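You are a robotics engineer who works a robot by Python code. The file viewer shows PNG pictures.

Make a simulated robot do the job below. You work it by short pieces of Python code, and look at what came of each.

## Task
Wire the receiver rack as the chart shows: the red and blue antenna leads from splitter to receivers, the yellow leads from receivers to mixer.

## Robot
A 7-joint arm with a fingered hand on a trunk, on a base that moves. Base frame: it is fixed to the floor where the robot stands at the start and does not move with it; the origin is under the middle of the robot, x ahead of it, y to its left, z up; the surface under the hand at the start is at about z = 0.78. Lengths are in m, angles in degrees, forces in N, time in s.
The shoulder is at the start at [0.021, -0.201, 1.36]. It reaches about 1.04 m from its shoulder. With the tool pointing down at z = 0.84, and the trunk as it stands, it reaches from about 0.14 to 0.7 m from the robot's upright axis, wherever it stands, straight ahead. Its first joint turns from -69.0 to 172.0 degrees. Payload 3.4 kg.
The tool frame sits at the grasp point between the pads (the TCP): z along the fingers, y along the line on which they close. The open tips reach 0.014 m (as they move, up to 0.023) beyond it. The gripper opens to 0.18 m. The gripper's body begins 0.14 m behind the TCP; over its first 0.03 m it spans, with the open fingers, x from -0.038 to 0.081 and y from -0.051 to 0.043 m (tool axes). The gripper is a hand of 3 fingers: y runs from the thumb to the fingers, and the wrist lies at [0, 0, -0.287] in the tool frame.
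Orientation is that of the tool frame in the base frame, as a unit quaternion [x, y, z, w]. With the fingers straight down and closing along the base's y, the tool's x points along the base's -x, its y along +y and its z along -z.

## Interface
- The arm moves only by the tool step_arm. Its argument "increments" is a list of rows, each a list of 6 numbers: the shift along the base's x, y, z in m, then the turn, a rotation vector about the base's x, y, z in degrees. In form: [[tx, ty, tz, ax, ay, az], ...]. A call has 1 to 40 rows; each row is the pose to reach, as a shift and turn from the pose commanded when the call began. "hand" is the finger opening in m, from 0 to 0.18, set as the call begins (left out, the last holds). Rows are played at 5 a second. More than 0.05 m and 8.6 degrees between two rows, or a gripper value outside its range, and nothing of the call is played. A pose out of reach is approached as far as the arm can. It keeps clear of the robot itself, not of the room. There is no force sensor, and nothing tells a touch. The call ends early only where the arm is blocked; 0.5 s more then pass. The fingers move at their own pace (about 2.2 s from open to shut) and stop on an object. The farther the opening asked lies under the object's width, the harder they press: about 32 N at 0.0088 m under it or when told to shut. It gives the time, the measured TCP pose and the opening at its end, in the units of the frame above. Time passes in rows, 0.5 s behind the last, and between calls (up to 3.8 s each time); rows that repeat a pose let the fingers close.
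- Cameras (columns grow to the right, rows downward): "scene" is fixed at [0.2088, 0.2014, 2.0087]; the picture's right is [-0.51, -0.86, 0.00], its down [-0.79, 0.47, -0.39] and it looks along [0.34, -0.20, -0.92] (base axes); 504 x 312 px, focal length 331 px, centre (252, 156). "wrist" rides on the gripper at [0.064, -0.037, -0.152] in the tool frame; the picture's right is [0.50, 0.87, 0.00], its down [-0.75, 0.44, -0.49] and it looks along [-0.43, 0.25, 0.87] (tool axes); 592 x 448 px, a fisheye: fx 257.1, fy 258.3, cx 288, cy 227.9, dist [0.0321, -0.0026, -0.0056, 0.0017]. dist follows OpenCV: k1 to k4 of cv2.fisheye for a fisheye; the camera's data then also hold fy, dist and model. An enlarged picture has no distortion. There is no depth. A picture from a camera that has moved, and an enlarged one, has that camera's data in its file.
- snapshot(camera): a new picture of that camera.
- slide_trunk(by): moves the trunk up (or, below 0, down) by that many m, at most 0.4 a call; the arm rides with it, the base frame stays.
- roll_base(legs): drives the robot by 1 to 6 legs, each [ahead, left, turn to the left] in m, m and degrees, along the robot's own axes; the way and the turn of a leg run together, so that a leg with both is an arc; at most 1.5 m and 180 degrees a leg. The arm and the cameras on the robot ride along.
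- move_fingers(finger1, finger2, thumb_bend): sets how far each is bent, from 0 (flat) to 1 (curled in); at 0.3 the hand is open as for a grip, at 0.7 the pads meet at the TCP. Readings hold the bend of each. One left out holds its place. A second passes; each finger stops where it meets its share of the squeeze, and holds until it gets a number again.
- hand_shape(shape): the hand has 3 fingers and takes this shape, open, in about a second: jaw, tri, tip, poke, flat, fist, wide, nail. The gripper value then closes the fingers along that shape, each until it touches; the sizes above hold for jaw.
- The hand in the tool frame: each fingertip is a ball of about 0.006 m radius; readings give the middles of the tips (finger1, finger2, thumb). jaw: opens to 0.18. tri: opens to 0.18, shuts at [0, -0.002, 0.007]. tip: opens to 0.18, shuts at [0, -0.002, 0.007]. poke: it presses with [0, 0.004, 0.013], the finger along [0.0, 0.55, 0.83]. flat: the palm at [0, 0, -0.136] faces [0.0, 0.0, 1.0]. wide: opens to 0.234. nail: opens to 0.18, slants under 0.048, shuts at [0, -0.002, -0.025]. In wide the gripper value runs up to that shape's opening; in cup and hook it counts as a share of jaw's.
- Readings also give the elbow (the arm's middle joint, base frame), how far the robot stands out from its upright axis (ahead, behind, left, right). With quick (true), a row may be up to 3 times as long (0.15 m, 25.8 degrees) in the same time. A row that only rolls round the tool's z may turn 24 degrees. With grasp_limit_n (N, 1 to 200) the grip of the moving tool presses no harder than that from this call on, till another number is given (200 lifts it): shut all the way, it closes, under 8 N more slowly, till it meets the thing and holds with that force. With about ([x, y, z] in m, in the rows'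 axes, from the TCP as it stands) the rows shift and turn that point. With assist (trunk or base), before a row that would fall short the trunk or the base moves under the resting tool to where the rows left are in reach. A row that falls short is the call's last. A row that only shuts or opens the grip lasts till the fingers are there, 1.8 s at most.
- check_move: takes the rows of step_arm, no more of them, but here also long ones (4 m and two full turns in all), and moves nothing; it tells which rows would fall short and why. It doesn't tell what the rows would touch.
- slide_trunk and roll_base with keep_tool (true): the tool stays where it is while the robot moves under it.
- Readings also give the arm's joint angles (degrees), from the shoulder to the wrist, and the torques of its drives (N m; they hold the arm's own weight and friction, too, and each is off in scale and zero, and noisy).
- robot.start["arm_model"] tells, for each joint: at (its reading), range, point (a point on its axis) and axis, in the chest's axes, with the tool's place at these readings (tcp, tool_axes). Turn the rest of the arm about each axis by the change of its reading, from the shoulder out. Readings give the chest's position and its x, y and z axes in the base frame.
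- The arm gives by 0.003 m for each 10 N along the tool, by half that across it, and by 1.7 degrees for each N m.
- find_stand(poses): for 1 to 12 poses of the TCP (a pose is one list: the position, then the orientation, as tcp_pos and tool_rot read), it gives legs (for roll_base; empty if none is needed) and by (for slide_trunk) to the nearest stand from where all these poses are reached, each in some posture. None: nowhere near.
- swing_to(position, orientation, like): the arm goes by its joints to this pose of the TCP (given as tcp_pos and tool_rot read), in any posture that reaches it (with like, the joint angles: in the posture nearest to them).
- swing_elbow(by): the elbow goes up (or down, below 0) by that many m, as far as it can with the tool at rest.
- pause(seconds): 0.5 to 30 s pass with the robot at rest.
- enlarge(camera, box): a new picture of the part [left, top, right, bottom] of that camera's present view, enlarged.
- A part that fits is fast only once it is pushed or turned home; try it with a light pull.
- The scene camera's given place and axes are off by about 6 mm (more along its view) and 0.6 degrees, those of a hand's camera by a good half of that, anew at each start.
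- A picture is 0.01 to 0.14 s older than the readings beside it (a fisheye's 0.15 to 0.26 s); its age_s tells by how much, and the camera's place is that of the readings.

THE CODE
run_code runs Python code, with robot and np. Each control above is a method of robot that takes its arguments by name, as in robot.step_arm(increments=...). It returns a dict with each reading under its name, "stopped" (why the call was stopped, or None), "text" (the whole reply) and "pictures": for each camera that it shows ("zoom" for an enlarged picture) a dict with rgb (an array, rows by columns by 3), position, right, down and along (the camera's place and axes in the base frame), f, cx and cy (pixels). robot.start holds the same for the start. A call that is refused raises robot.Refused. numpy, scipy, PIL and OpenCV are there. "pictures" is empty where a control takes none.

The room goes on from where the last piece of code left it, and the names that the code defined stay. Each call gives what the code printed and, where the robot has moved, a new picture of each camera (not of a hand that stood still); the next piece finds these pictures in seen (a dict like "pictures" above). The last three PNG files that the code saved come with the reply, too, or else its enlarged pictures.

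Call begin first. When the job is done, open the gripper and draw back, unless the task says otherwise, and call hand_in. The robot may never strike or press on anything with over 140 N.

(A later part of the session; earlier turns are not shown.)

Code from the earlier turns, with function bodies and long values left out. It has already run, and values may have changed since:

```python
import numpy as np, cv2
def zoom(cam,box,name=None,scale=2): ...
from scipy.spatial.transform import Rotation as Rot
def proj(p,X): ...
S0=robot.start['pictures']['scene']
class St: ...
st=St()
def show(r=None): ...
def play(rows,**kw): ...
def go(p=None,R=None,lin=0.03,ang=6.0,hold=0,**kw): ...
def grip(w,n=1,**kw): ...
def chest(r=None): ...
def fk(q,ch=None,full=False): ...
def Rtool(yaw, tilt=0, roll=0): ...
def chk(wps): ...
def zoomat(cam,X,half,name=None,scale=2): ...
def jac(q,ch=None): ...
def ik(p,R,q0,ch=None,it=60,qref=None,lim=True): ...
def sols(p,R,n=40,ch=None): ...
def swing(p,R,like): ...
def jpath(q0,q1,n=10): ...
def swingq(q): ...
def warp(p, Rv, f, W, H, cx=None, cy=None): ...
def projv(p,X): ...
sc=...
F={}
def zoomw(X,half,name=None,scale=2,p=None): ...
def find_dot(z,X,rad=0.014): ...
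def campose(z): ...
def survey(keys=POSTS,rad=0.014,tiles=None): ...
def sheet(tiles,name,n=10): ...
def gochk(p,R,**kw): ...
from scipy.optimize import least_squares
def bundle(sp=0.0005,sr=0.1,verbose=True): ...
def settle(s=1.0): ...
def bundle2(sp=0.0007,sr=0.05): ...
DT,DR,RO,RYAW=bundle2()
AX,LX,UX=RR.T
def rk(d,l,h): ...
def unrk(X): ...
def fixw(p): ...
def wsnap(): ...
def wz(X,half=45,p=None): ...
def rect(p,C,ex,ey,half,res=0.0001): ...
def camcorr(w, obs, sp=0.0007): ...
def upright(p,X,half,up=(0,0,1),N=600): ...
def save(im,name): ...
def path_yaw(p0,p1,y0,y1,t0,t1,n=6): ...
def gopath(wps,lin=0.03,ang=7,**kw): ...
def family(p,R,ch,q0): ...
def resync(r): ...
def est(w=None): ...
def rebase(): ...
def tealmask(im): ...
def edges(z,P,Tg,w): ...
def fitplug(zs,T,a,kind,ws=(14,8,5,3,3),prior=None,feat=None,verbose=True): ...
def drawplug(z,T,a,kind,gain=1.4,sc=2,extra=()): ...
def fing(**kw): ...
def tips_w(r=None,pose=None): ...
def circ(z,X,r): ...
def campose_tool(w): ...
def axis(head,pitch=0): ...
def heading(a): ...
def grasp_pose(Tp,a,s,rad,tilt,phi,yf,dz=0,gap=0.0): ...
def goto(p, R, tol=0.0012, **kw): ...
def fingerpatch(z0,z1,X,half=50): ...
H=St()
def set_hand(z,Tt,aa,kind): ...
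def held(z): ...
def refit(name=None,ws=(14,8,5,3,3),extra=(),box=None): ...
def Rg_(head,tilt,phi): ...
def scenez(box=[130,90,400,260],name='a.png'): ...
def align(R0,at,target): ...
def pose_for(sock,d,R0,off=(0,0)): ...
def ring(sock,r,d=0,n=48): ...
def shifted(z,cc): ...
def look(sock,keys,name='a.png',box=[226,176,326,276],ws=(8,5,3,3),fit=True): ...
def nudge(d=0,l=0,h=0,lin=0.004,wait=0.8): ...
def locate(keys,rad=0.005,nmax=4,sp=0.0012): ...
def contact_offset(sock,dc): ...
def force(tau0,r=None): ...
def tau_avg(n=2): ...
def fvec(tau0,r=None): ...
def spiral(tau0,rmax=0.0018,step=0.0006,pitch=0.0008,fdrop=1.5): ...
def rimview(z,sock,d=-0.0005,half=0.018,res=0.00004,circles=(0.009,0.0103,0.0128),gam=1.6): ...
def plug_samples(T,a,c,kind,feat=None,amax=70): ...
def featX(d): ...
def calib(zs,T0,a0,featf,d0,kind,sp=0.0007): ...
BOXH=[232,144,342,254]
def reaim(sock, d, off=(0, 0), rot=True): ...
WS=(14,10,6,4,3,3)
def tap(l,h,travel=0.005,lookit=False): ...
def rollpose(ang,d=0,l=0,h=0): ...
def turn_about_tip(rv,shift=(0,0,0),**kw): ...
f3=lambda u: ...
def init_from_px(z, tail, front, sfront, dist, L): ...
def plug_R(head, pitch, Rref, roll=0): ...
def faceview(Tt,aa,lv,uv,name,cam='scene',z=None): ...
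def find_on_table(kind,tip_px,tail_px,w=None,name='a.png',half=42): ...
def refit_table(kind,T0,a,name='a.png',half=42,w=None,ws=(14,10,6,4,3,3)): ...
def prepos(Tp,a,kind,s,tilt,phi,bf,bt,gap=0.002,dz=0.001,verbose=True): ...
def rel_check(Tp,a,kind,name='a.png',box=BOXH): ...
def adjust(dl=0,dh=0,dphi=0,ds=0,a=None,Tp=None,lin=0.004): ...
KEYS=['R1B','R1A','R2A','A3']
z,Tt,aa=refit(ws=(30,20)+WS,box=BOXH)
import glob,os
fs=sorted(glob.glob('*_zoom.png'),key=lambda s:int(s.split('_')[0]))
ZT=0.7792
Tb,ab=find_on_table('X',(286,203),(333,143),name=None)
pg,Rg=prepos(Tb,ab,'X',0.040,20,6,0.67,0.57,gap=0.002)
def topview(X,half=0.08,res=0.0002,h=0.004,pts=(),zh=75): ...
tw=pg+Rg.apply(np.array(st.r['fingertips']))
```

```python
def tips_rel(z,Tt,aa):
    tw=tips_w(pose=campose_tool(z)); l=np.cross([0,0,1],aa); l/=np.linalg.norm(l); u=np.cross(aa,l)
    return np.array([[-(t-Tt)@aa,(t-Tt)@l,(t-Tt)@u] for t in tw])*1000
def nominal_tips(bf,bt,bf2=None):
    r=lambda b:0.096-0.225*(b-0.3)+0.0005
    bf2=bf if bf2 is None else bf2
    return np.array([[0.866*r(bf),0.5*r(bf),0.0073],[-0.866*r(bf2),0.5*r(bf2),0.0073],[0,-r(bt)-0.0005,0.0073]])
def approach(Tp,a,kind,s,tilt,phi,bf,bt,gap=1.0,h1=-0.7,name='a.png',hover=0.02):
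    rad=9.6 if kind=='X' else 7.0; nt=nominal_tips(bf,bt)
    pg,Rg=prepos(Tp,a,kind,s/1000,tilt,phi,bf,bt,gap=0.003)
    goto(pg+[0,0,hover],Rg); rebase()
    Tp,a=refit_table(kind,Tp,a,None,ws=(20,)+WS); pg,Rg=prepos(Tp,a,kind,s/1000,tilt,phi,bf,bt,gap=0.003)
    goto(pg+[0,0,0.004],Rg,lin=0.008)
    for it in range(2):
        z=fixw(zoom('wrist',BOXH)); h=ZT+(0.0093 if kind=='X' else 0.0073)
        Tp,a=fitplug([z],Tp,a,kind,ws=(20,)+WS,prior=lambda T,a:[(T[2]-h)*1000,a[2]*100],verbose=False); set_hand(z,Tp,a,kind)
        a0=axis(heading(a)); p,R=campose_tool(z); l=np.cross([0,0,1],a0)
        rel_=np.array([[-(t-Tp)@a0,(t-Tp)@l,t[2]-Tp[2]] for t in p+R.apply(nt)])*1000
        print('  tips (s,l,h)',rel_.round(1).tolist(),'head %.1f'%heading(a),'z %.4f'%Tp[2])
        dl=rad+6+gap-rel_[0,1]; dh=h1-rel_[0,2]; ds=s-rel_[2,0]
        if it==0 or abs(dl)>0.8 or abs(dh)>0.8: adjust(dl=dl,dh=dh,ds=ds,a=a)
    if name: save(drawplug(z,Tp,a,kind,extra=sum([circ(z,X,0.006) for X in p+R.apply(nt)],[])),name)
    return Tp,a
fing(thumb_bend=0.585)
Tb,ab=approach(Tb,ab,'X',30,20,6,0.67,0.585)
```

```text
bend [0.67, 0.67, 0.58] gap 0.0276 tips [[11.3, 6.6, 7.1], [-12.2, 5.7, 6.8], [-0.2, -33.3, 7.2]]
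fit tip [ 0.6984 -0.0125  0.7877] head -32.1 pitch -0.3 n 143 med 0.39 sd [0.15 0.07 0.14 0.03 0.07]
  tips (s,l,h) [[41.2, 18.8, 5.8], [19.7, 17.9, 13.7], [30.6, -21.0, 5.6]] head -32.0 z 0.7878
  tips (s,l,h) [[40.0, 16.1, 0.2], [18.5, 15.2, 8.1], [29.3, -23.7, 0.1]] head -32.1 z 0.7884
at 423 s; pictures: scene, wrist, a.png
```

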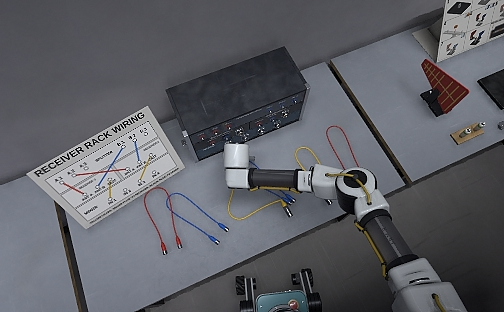

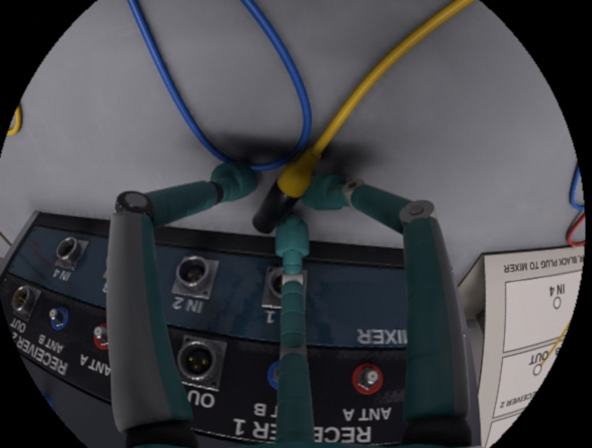

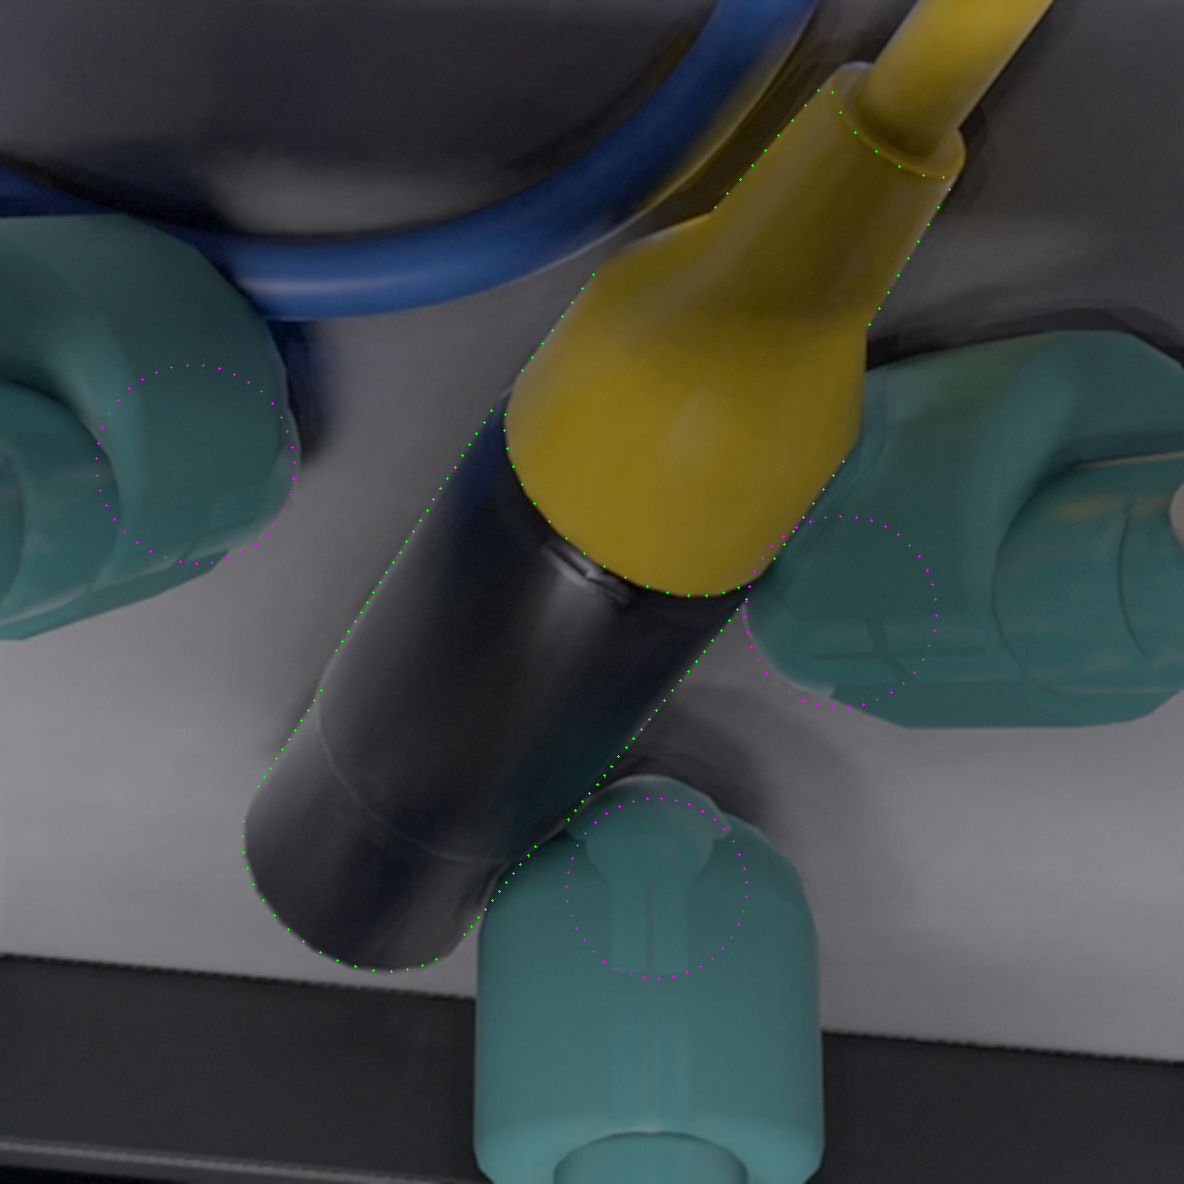

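```python
fing(thumb_bend=0.61)
fing(finger1=0.72,finger2=0.72,thumb_bend=0.72); settle(0.5); print(st.r['fingertips'],st.r['finger_gap'])
z,Tt,aa=refit(ws=(30,20)+WS,box=BOXH); print(tips_rel(z,Tt,aa).round(1).tolist())
go(st.p+[0,0,0.006],lin=0.003)
for i in range(3):
    settle(2); print(st.r['fingertips'],st.r['finger_gap'])
    z,Tt,aa=refit('a.png',ws=(20,)+WS,box=BOXH)
print(tips_rel(z,Tt,aa).round(1).tolist())
```

```text
bend [0.68, 0.67, 0.61] gap 0.0183 tips [[8.5, 4.7, 8.7], [-10.9, 6.0, 6.9], [-0.1, -26.8, 6.5]]
bend [0.7, 0.69, 0.67] gap 0.0111 tips [[2.8, 6.6, 5.3], [-7.6, 6.7, 5.9], [-0.1, -19.1, 10.3]]
[[0.0021, 0.0029, 0.0049], [-0.0058, 0.0043, 0.0053], [-0.0002, -0.0216, 0.0107]] 0.0104
fit tip [ 0.6999 -0.0118  0.7904] head -30.9 pitch -1.3 n 77 med 0.21 sd [0.25 0.11 0.21 0.04 0.09]
  in tool: tip [-27.4  -8.8  20.7] axis [-0.927  0.02   0.374] moved [-0.8  0.5  0.9] turned 1.7
[[33.0, 11.9, 4.9], [25.5, 12.9, 7.6], [29.2, -12.1, -2.1]]
[[0.0021, 0.0004, 0.0053], [-0.0062, 0.0019, 0.0058], [-0.0003, -0.0228, 0.0111]] 0.0099
fit tip [ 0.6995 -0.013   0.7922] head -29.1 pitch -1.0 n 76 med 0.2 sd [0.25 0.11 0.2  0.04 0.09]
  in tool: tip [-27.8  -9.8  20.7] axis [-0.928  0.051  0.368] moved [-0.4 -1.1 -0.1] turned 1.8
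[[0.0021, 0.0004, 0.0053], [-0.0062, 0.0019, 0.0058], [-0.0003, -0.0228, 0.0111]] 0.0099
fit tip [ 0.6995 -0.0131  0.7922] head -29.1 pitch -1.0 n 76 med 0.2 sd [0.25 0.11 0.2  0.04 0.09]
  in tool: tip [-27.8  -9.8  20.7] axis [-0.928  0.051  0.369] moved [ 0.  0. -0.] turned 0.0
[[0.0021, 0.0004, 0.0053], [-0.0062, 0.0019, 0.0058], [-0.0003, -0.0228, 0.0111]] 0.0099
fit tip [ 0.6995 -0.0131  0.7922] head -29.1 pitch -1.0 n 76 med 0.2 sd [0.25 0.11 0.19 0.04 0.09]
  in tool: tip [-27.8  -9.8  20.7] axis [-0.928  0.051  0.369] moved [ 0. -0. -0.] turned 0.0
[[32.9, 11.5, 4.5], [24.9, 12.3, 7.2], [29.7, -11.3, -2.5]]
at 434 s; pictures: scene, wrist, a.png
```

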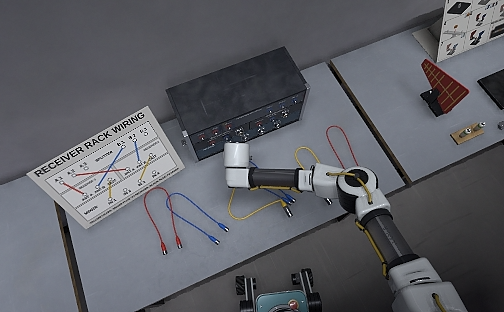

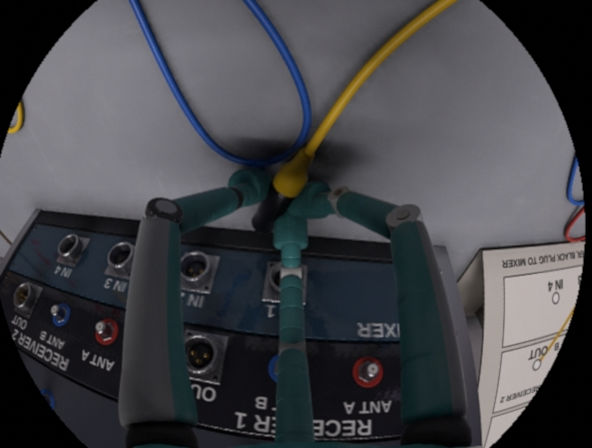

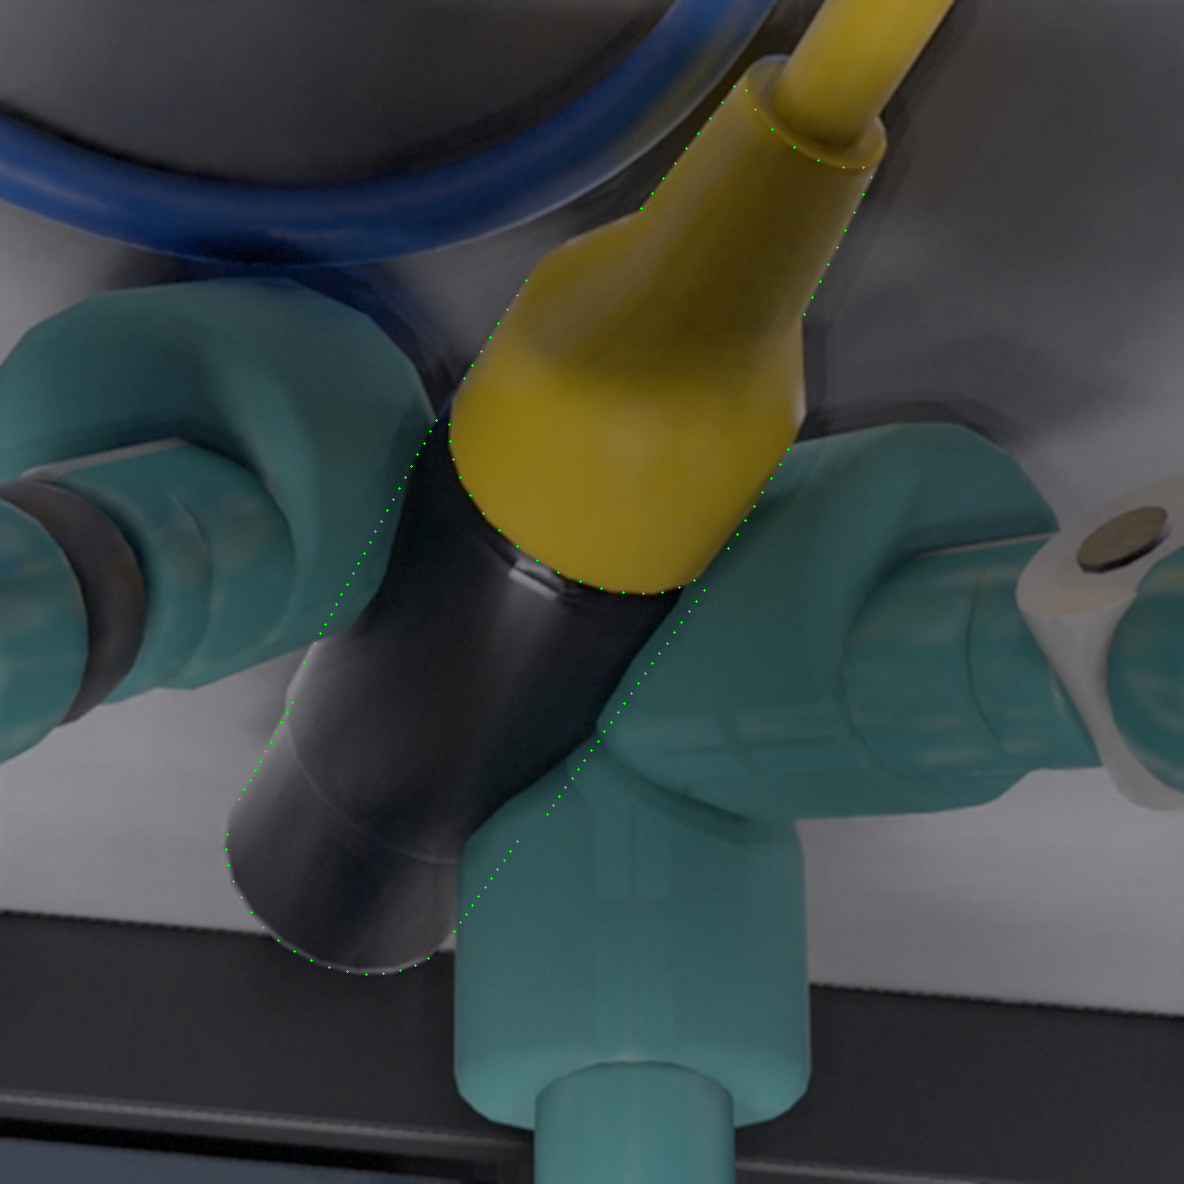

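```python
Rgr=st.R
def show_face(Rref,pos,head=35,pitch=40,name='a.png'):
    Rv=plug_R(head,pitch,Rref)
    gopath([(st.p+[0,0,0.02],st.R),(pos,Rv)],lin=0.015,ang=6); settle(0.8)
    z,Tt,aa=refit(ws=(20,)+WS,box=BOXH)
    lv=axis(heading(aa)+90); uv=np.cross(aa,lv)
    zs=zoomat('scene',Tt,20); 
    a=rect(zs,Tt+SOFF,lv,-uv,0.022,0.00006); a=(255*(a/255.0)**(1/1.8)).astype(np.uint8)
    b=cv2.resize(zs['rgb'],None,fx=a.shape[0]/312,fy=a.shape[0]/312,interpolation=cv2.INTER_CUBIC)[:a.shape[0]]
    save(np.hstack([a,b]),name); return zs,Tt,aa
# scene camera offset from the rack posts
zs=zoom('scene',[190,95,310,165])
def scene_fit():
    c0,R0=campose(zs); ks=list(sc.keys())
    def res(x):
        p=dict(zs); R=Rot.from_rotvec(x[3:]).as_matrix()@R0; p.update(position=c0+x[:3],right=R[:,0],down=R[:,1],along=R[:,2])
        return np.r_[np.concatenate([proj(p,F[k])-f3(sc[k]) for k in ks])/0.5,x[:3]/0.007,x[3:]/np.radians(0.6)]
    s=least_squares(res,np.zeros(6),x_scale=0.001); print(s.x*1000,np.abs(s.fun[:-6]).max()*0.5); return s.x[:3],Rot.from_rotvec(s.x[3:]).as_matrix()
SDT,SDR=scene_fit(); SOFF=np.zeros(3)
def fixs(p):
    p=dict(p); c,R=campose(p); R=SDR@R; p.update(position=c+SDT,right=R[:,0],down=R[:,1],along=R[:,2]); return p
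def zoomat(cam,X,half,name=None,scale=2):
    p=fixs(S0); u,v=proj(p,X); Hh,W=p['rgb'].shape[:2]; hw=half; hh=half*Hh/W
    u=min(max(u,hw),W-hw); v=min(max(v,hh),Hh-hh)
    return fixs(zoom('scene',[round(u-hw),round(v-hh),round(u+hw),round(v+hh)],name,scale))
zs_,Tt,aa=show_face(Rgr,[0.62,0.04,0.85]); print(st.r['fingertips'])
```

```text
[ -3.4047  -1.4797 -12.1006   6.2323  -3.8439   3.0145] 0.9513500610924837
fit tip [0.6547 0.05   0.8658] head 32.4 pitch 39.1 n 77 med 0.17 sd [0.26 0.23 0.07 0.04 0.09]
  in tool: tip [-28.6 -11.2  22.4] axis [-0.923  0.016  0.383] moved [-0.8 -1.3  1.7] turned 2.2
[[0.0006, 0.0016, 0.004], [-0.0065, 0.0004, 0.0061], [-0.0003, -0.0228, 0.0111]]
at 438 s; pictures: scene, wrist, a.png
```

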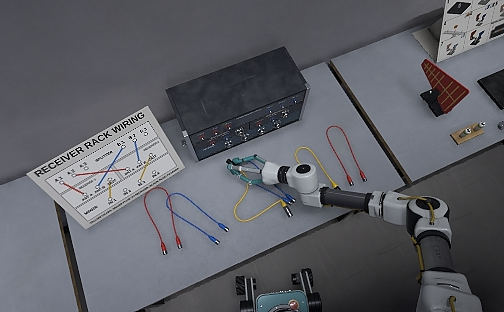

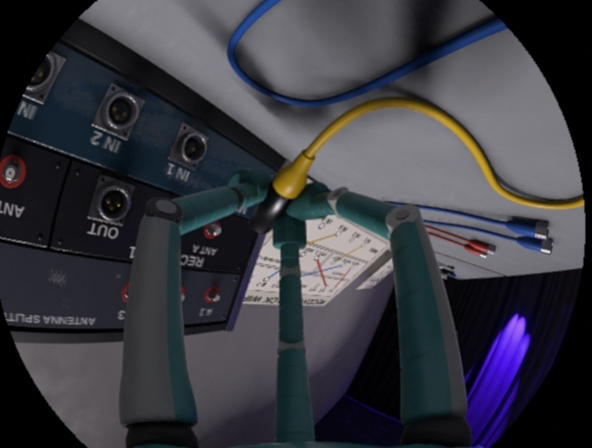

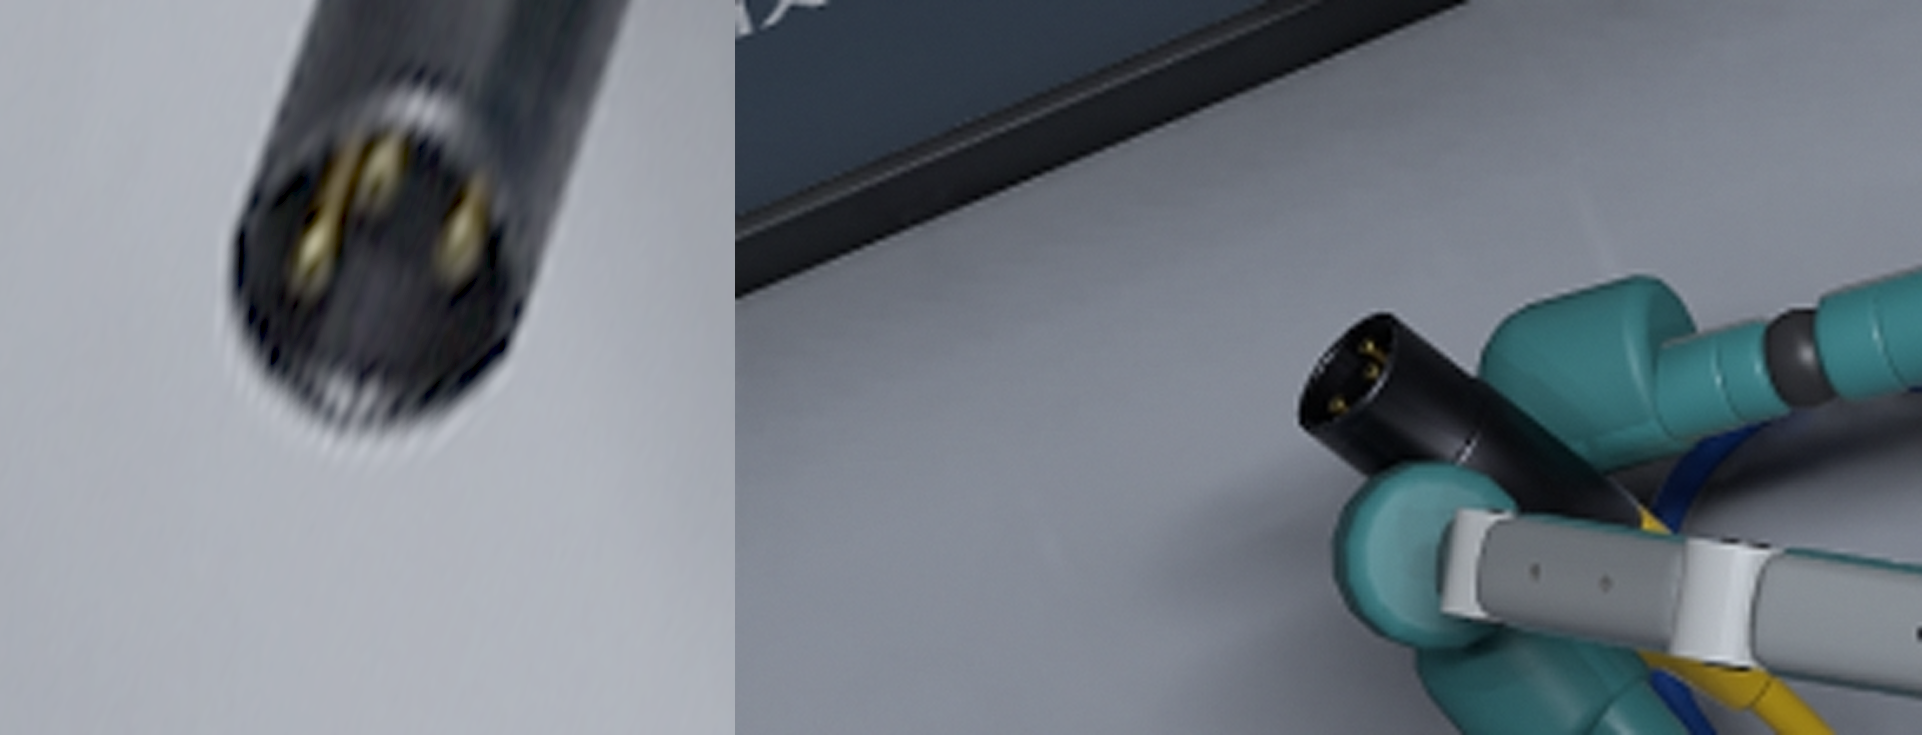

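```python
R0=plug_R(RYAW,0,Rgr,roll=-6)
p1,R1=pose_for('IN1',-0.015,R0)
gopath([(p1-AX*0.015+[0,0,0.005],R1),(p1,R1)],lin=0.015,ang=6); settle(0.8)
e=look('IN1',KEYS,None,box=BOXH,ws=(20,)+WS); reaim('IN1',-0.005,(0,0.0003))
e=look('IN1',KEYS,'b.png',box=BOXH,ws=WS); tau0=tau_avg(1)
for i in range(4):
    nudge(0.0015,-e[1]*0.6,(0.0003-e[2])*0.6,lin=0.002,wait=0.5); f=force(tau0); print(i,'F %.1f'%f,fvec(tau0).round(1),st.r['fingertips'])
    e=look('IN1',KEYS,'a.png',box=BOXH,fit=False)
    if f>1.2: break
save(rimview(H.z,'IN1'),'c.png')
```

```text
cam corr (d,l,h) [1.04 1.36 0.52] {'R1B': 0.02, 'R1A': 0.07, 'R2A': 0.1}
  tip-sock (d,l,h) [-15.1    0.3    4.96] yaw 0.0 pitch 2.4 | in-hand shift [-0.86 -0.14  2.36] turn 2.2
  cam corr (d,l,h) [0.7  1.3  0.36] {'R1B': 0.02, 'R1A': 0.02, 'R2A': 0.03}
  tip-sock (d,l,h) [-5.29 -0.46  0.99] yaw -0.1 pitch 0.2 | in-hand shift [-0.06 -0.    0.16] turn 0.2
0 F -0.1 [-1.2 -0.   1.6] [[0.0006, 0.0016, 0.004], [-0.0065, 0.0004, 0.0061], [-0.0003, -0.0228, 0.0111]]
  cam corr (d,l,h) [0.64 1.18 0.85] {'R1B': 0.04, 'R1A': 0.08, 'R2A': 0.12}
  tip-sock (d,l,h) [-3.29  0.25  0.84] yaw -0.1 pitch 0.2 | in-hand shift [0. 0. 0.] turn 0.0
1 F -0.1 [-0.5 -0.   0.6] [[0.0006, 0.0016, 0.004], [-0.0065, 0.0004, 0.0061], [-0.0003, -0.0228, 0.0111]]
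  cam corr (d,l,h) [-0.03  0.55  0.91] {'R1B': 0.06, 'R1A': 0.09, 'R2A': 0.06}
  tip-sock (d,l,h) [-1.6   0.19  0.4 ] yaw -0.1 pitch 0.3 | in-hand shift [0. 0. 0.] turn 0.0
2 F 0.8 [ 1.5 -0.4 -0.8] [[0.0036, 0.0004, 0.0046], [-0.0045, 0.0011, 0.0054], [-0.0005, -0.0227, 0.0116]]
  cam corr (d,l,h) [ 1.31 -1.27  0.93] {'R1B': 0.07, 'R1A': 0.07, 'R2A': 0.05}
  tip-sock (d,l,h) [-1.32 -0.26 -0.59] yaw -0.0 pitch 0.2 | in-hand shift [0. 0. 0.] turn 0.0
3 F 4.5 [ 5.  -0.7 -0.5] [[0.0021, 0.0044, 0.0053], [-0.0057, 0.0047, 0.0065], [0.0, -0.0194, 0.0111]]
  cam corr (d,l,h) [0.62 0.02 1.05] {'R1B': 0.02, 'R1A': 0.02, 'R2A': 0.01}
  tip-sock (d,l,h) [-0.47  0.54 -0.  ] yaw -0.0 pitch 0.2 | in-hand shift [0. 0. 0.] turn 0.0
at 450 s; pictures: scene, wrist, b.png, a.png, c.png
```

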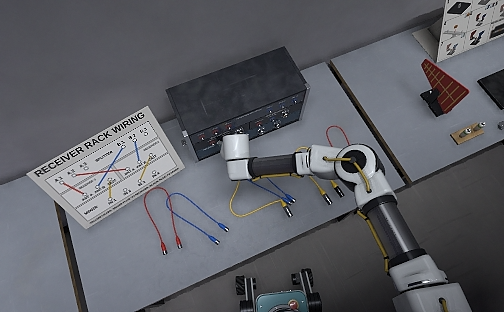

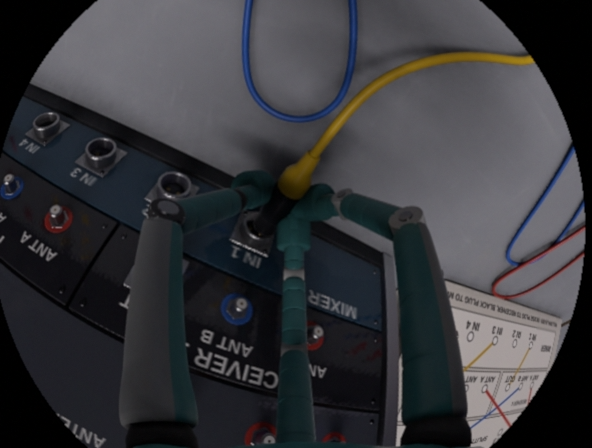

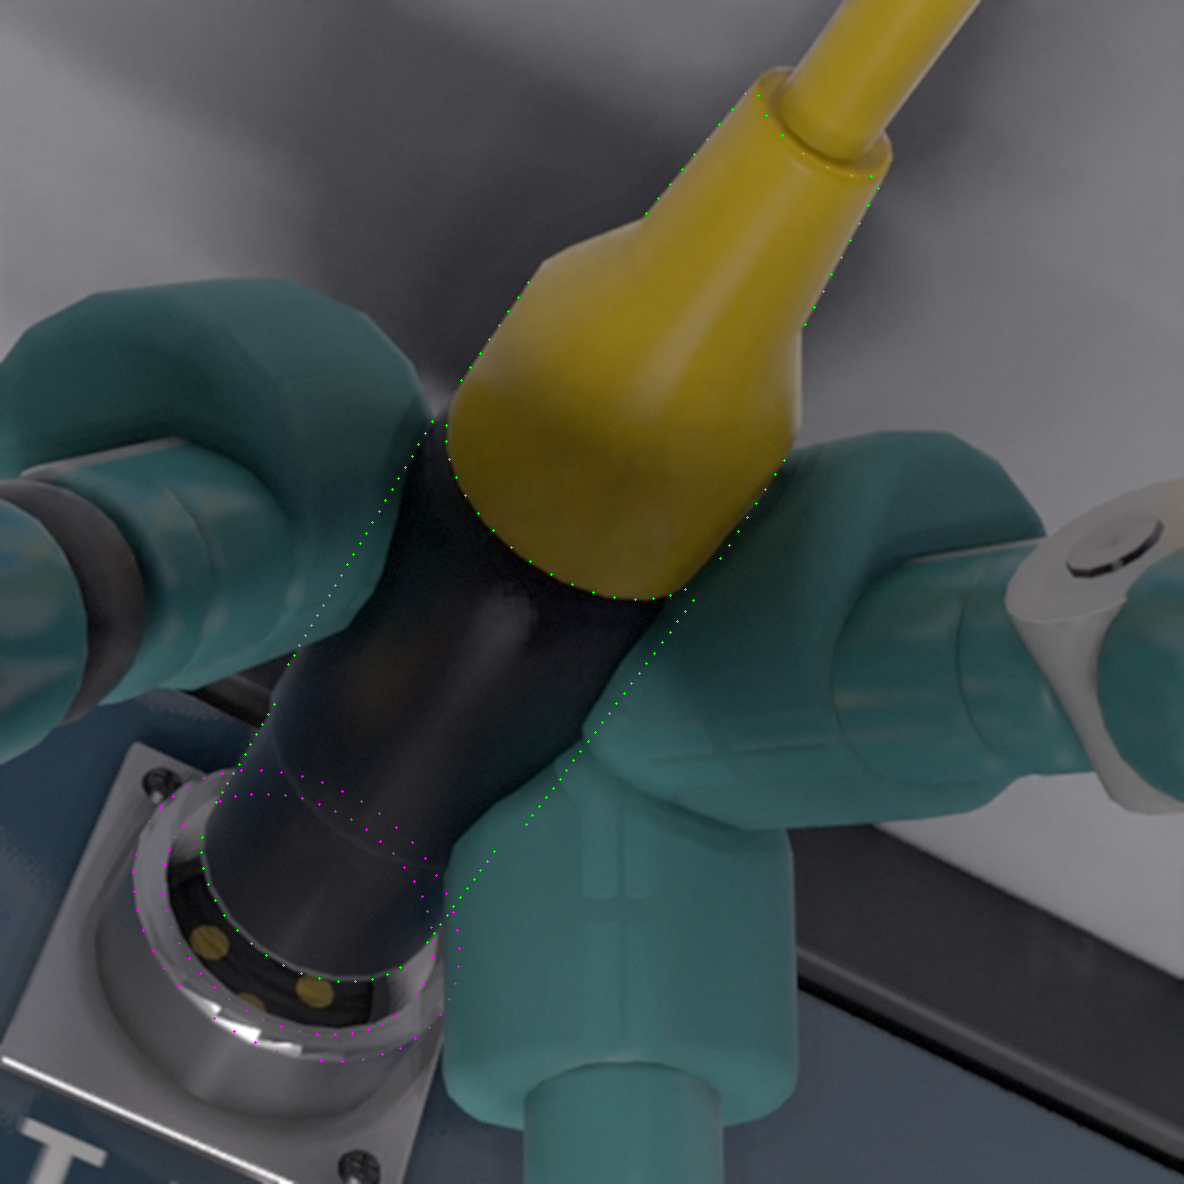

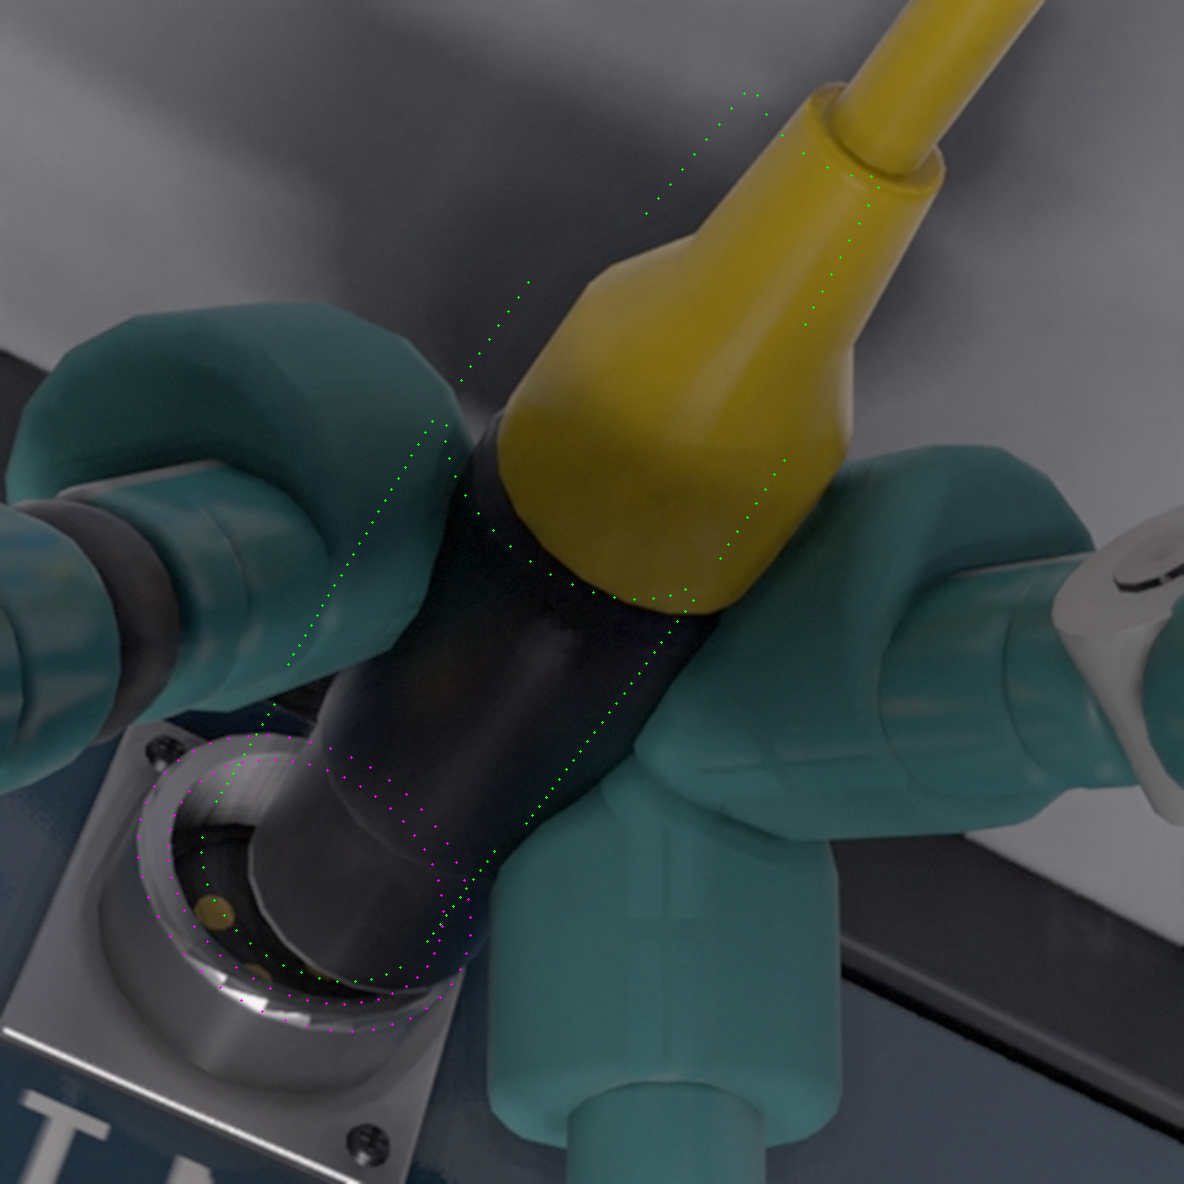

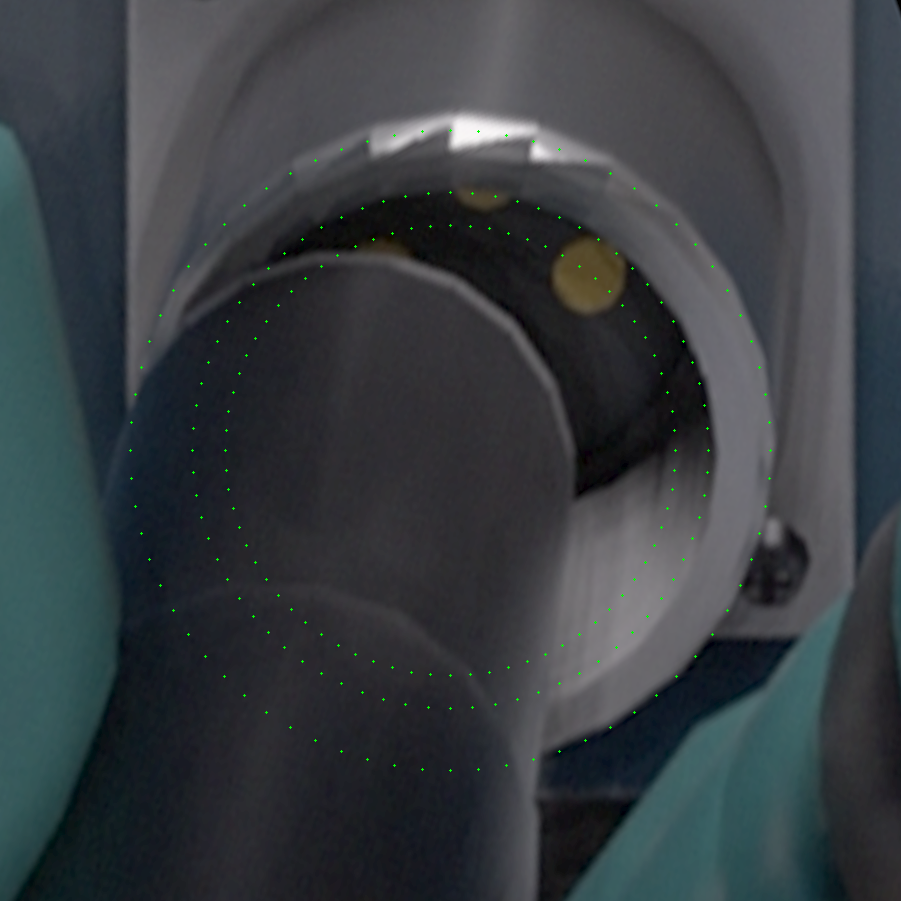

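```python
nudge(-0.007); print(st.r['fingertips'],st.r['finger_gap'])
def refit_search(box=BOXH,name=None):
    z=fixw(zoom('wrist',box)); T0,a0=held(z); best=None; l=np.cross([0,0,1],a0); l/=np.linalg.norm(l)
    for dl in (0,0.003,-0.003):
        for da in (0,-0.003):
            Tt,aa=fitplug([z],T0+l*dl+a0*da,a0,H.kind,ws=(20,14,8,5,3),verbose=False)
            P=plug_samples(Tt,aa,z['position'],H.kind); E,nn,wt=edges(z,P[0],P[1],3); r=np.abs(((projv(z,P[0])-E)*nn).sum(1)); s=(wt*(r<1)).sum()
            if best is None or s>best[0]: best=(s,Tt,aa)
    s,Tt,aa=best; o=H.Tt.copy(); oa=H.at.copy(); set_hand(z,Tt,aa,H.kind)
    print('  score %.0f in tool: tip'%s,(H.Tt*1000).round(1),'axis',H.at.round(3),'moved',((H.Tt-o)*1000).round(1),'turned %.1f'%np.degrees(np.arccos(min(1,H.at@oa))))
    if name: save(drawplug(z,Tt,aa,H.kind),name)
    return z,Tt,aa
refit_search()
e=look('IN1',KEYS,None,box=BOXH,ws=WS); reaim('IN1',-0.004,(0,0.0003))
e=look('IN1',KEYS,None,box=BOXH,ws=WS); nudge(-0.0035-e[0],-e[1],0.0003-e[2])
e=look('IN1',KEYS,'b.png',box=BOXH,fit=False); tau0=tau_avg(1)
go(st.p+AX*0.008,lin=0.004); print('F %.1f'%force(tau0),st.r['fingertips'])
settle(0.6); print('F %.1f'%force(tau0),fvec(tau0).round(1),st.r['fingertips'])
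e=look('IN1',KEYS,'a.png',box=BOXH,fit=False)
```

```text
[[0.0008, 0.0036, 0.0047], [-0.0073, 0.0038, 0.0055], [0.0, -0.0194, 0.0111]] 0.0097
  score 76 in tool: tip [-28.8  -9.8  18.4] axis [-0.946 -0.014  0.323] moved [-0.   1.5 -1.3] turned 2.3
  cam corr (d,l,h) [1.43 0.46 1.34] {'R1B': 0.02, 'R1A': 0.01, 'R2A': 0.03}
  tip-sock (d,l,h) [-5.72  1.07  1.07] yaw -2.0 pitch 1.6 | in-hand shift [ 0. -0. -0.] turn 0.0
  cam corr (d,l,h) [1.46 0.13 1.25] {'R1B': 0.03, 'R1A': 0.09, 'R2A': 0.14}
  tip-sock (d,l,h) [-4.11  0.32  0.57] yaw -0.3 pitch 0.3 | in-hand shift [ 0.04 -0.12  0.1 ] turn 0.3
  cam corr (d,l,h) [0.93 0.68 1.98] {'R1B': 0.03, 'R1A': 0.03, 'R2A': 0.02}
  tip-sock (d,l,h) [-2.94  0.25  0.29] yaw -0.2 pitch 0.2 | in-hand shift [0. 0. 0.] turn 0.0
F 8.8 [[0.0021, 0.0028, 0.0052], [-0.0073, 0.0038, 0.0055], [-0.0007, -0.0213, 0.0112]]
F 9.3 [11.7 -0.1 -3.6] [[0.0021, 0.0028, 0.0052], [-0.0073, 0.0038, 0.0055], [-0.0007, -0.0213, 0.0112]]
  cam corr (d,l,h) [0.7  0.89 0.78] {'R1B': 0.07, 'R1A': 0.08, 'R2A': 0.05}
  tip-sock (d,l,h) [-0.11  0.05 -0.16] yaw -0.5 pitch -0.1 | in-hand shift [0. 0. 0.] turn 0.0
at 456 s; pictures: scene, wrist, b.png, a.png
```

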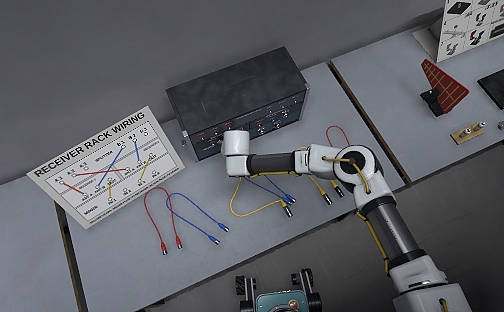

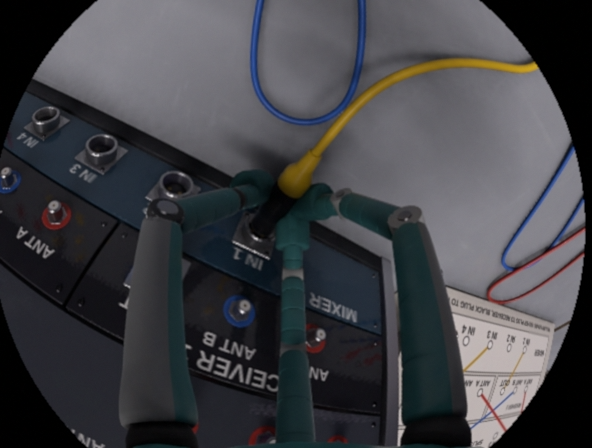

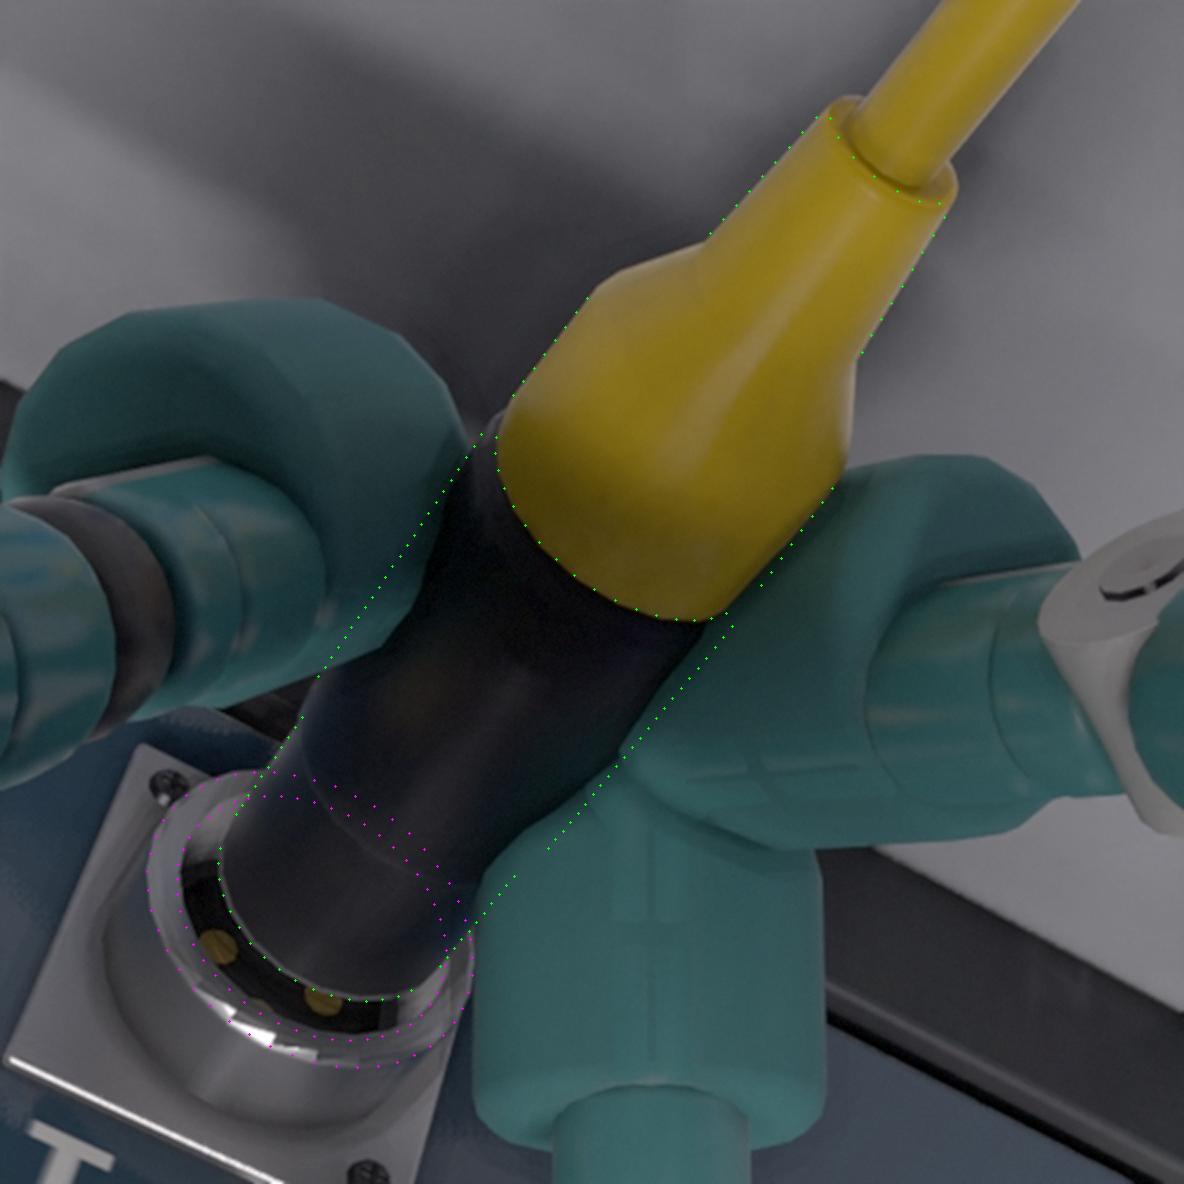

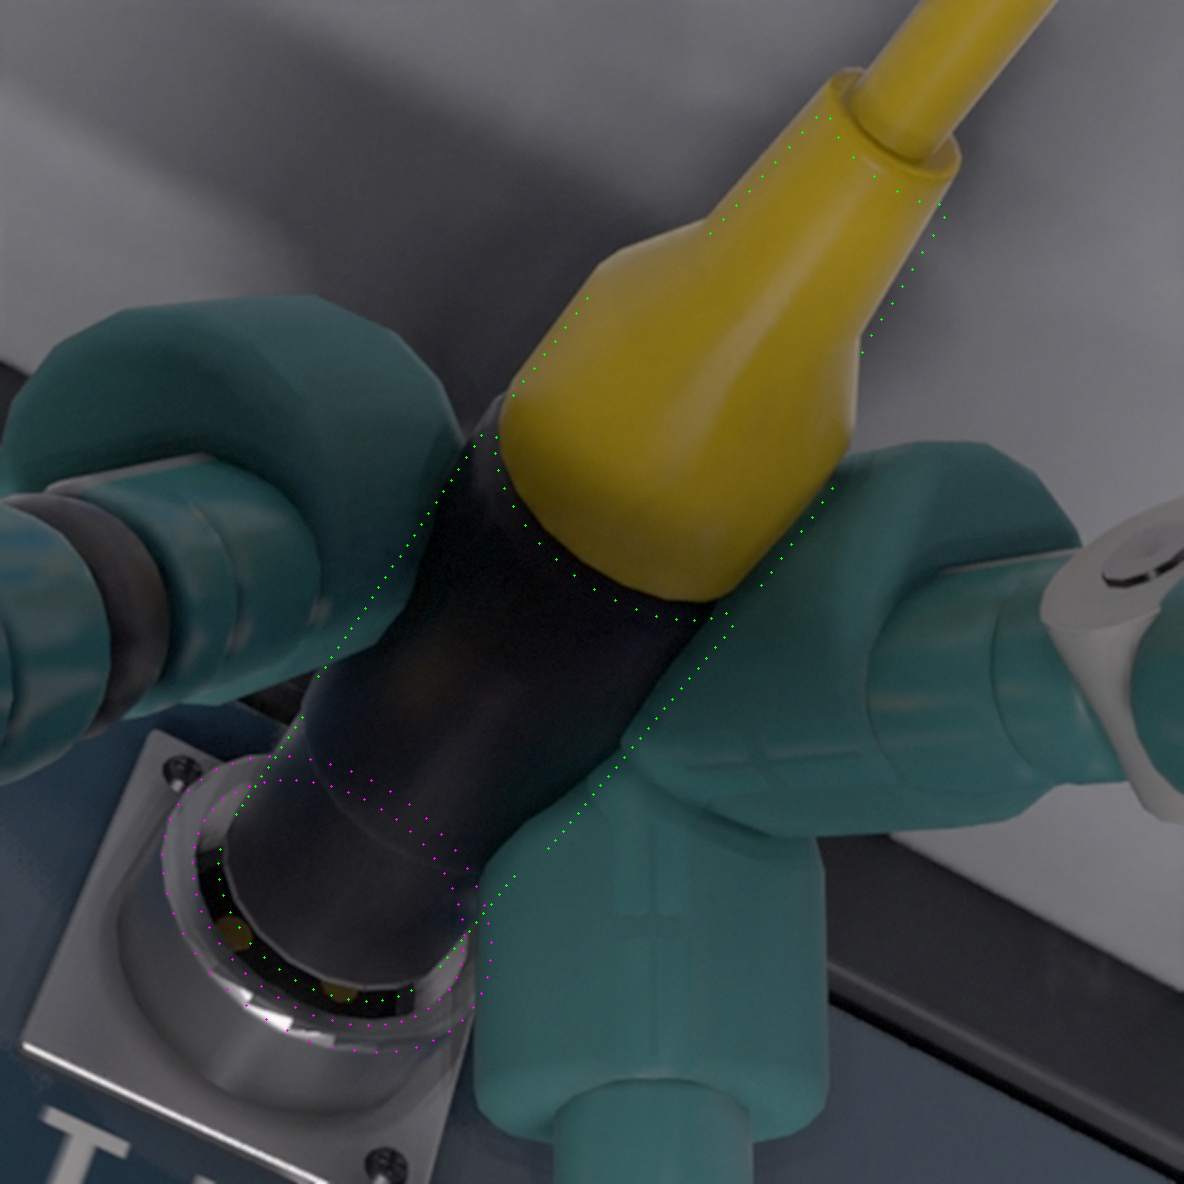

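```python
nudge(-0.0025,0,0.001); print('F %.1f'%force(tau0))
pC,RC=st.p.copy(),st.R; tipC=F['IN1']+(pC+RC.apply(H.Tt)-F['IN1'])
def rollabout(ang):
    dR=Rot.from_rotvec(AX*np.radians(ang)); return tipC+dR.apply(pC-tipC),dR*RC
def force2(tau0,q0):
    return force(tau0)
done=False
for ang in [-5,-10,-15,-20,-10,0,5,10,15]:
    go(*rollabout(ang),ang=2.5,hold=1); f=force(tau0); print(ang,'F %.1f'%f,st.r['fingertips'],st.r['finger_gap'])
    if f<1.5 or abs(st.r['finger_gap']-0.0097)>0.003: break
settle(0.5); e=look('IN1',KEYS,'a.png',box=BOXH,fit=False); save(rimview(H.z,'IN1'),'b.png')
```

```text
F 6.7
-5 F 6.9 [[0.0008, 0.003, 0.0062], [-0.0069, 0.0026, 0.0062], [-0.0007, -0.0213, 0.0112]] 0.0097
-10 F 6.4 [[0.0012, 0.0032, 0.0041], [-0.0069, 0.0026, 0.0062], [-0.0007, -0.0213, 0.0112]] 0.0097
-15 F 7.1 [[0.0018, 0.0022, 0.0042], [-0.0069, 0.0026, 0.0062], [-0.0007, -0.0213, 0.0112]] 0.0097
-20 F 7.3 [[0.0018, 0.0022, 0.0042], [-0.0069, 0.0026, 0.0062], [-0.0007, -0.0213, 0.0112]] 0.0097
-10 F 5.8 [[0.0014, 0.002, 0.0042], [-0.0069, 0.0026, 0.0062], [-0.0007, -0.0213, 0.0112]] 0.0097
0 F 4.4 [[0.0014, 0.002, 0.0042], [-0.0069, 0.0026, 0.0062], [-0.0007, -0.0213, 0.0112]] 0.0097
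5 F 0.5 [[0.0014, 0.002, 0.0042], [-0.0069, 0.0026, 0.0062], [-0.0007, -0.0213, 0.0112]] 0.0097
  cam corr (d,l,h) [ 1.47 -0.27  0.36] {'R1B': 0.04, 'R1A': 0.07, 'R2A': 0.07}
  tip-sock (d,l,h) [ 2.8  -0.33  2.67] yaw -0.0 pitch -0.0 | in-hand shift [0. 0. 0.] turn 0.0
at 466 s; pictures: scene, wrist, a.png, b.png
```

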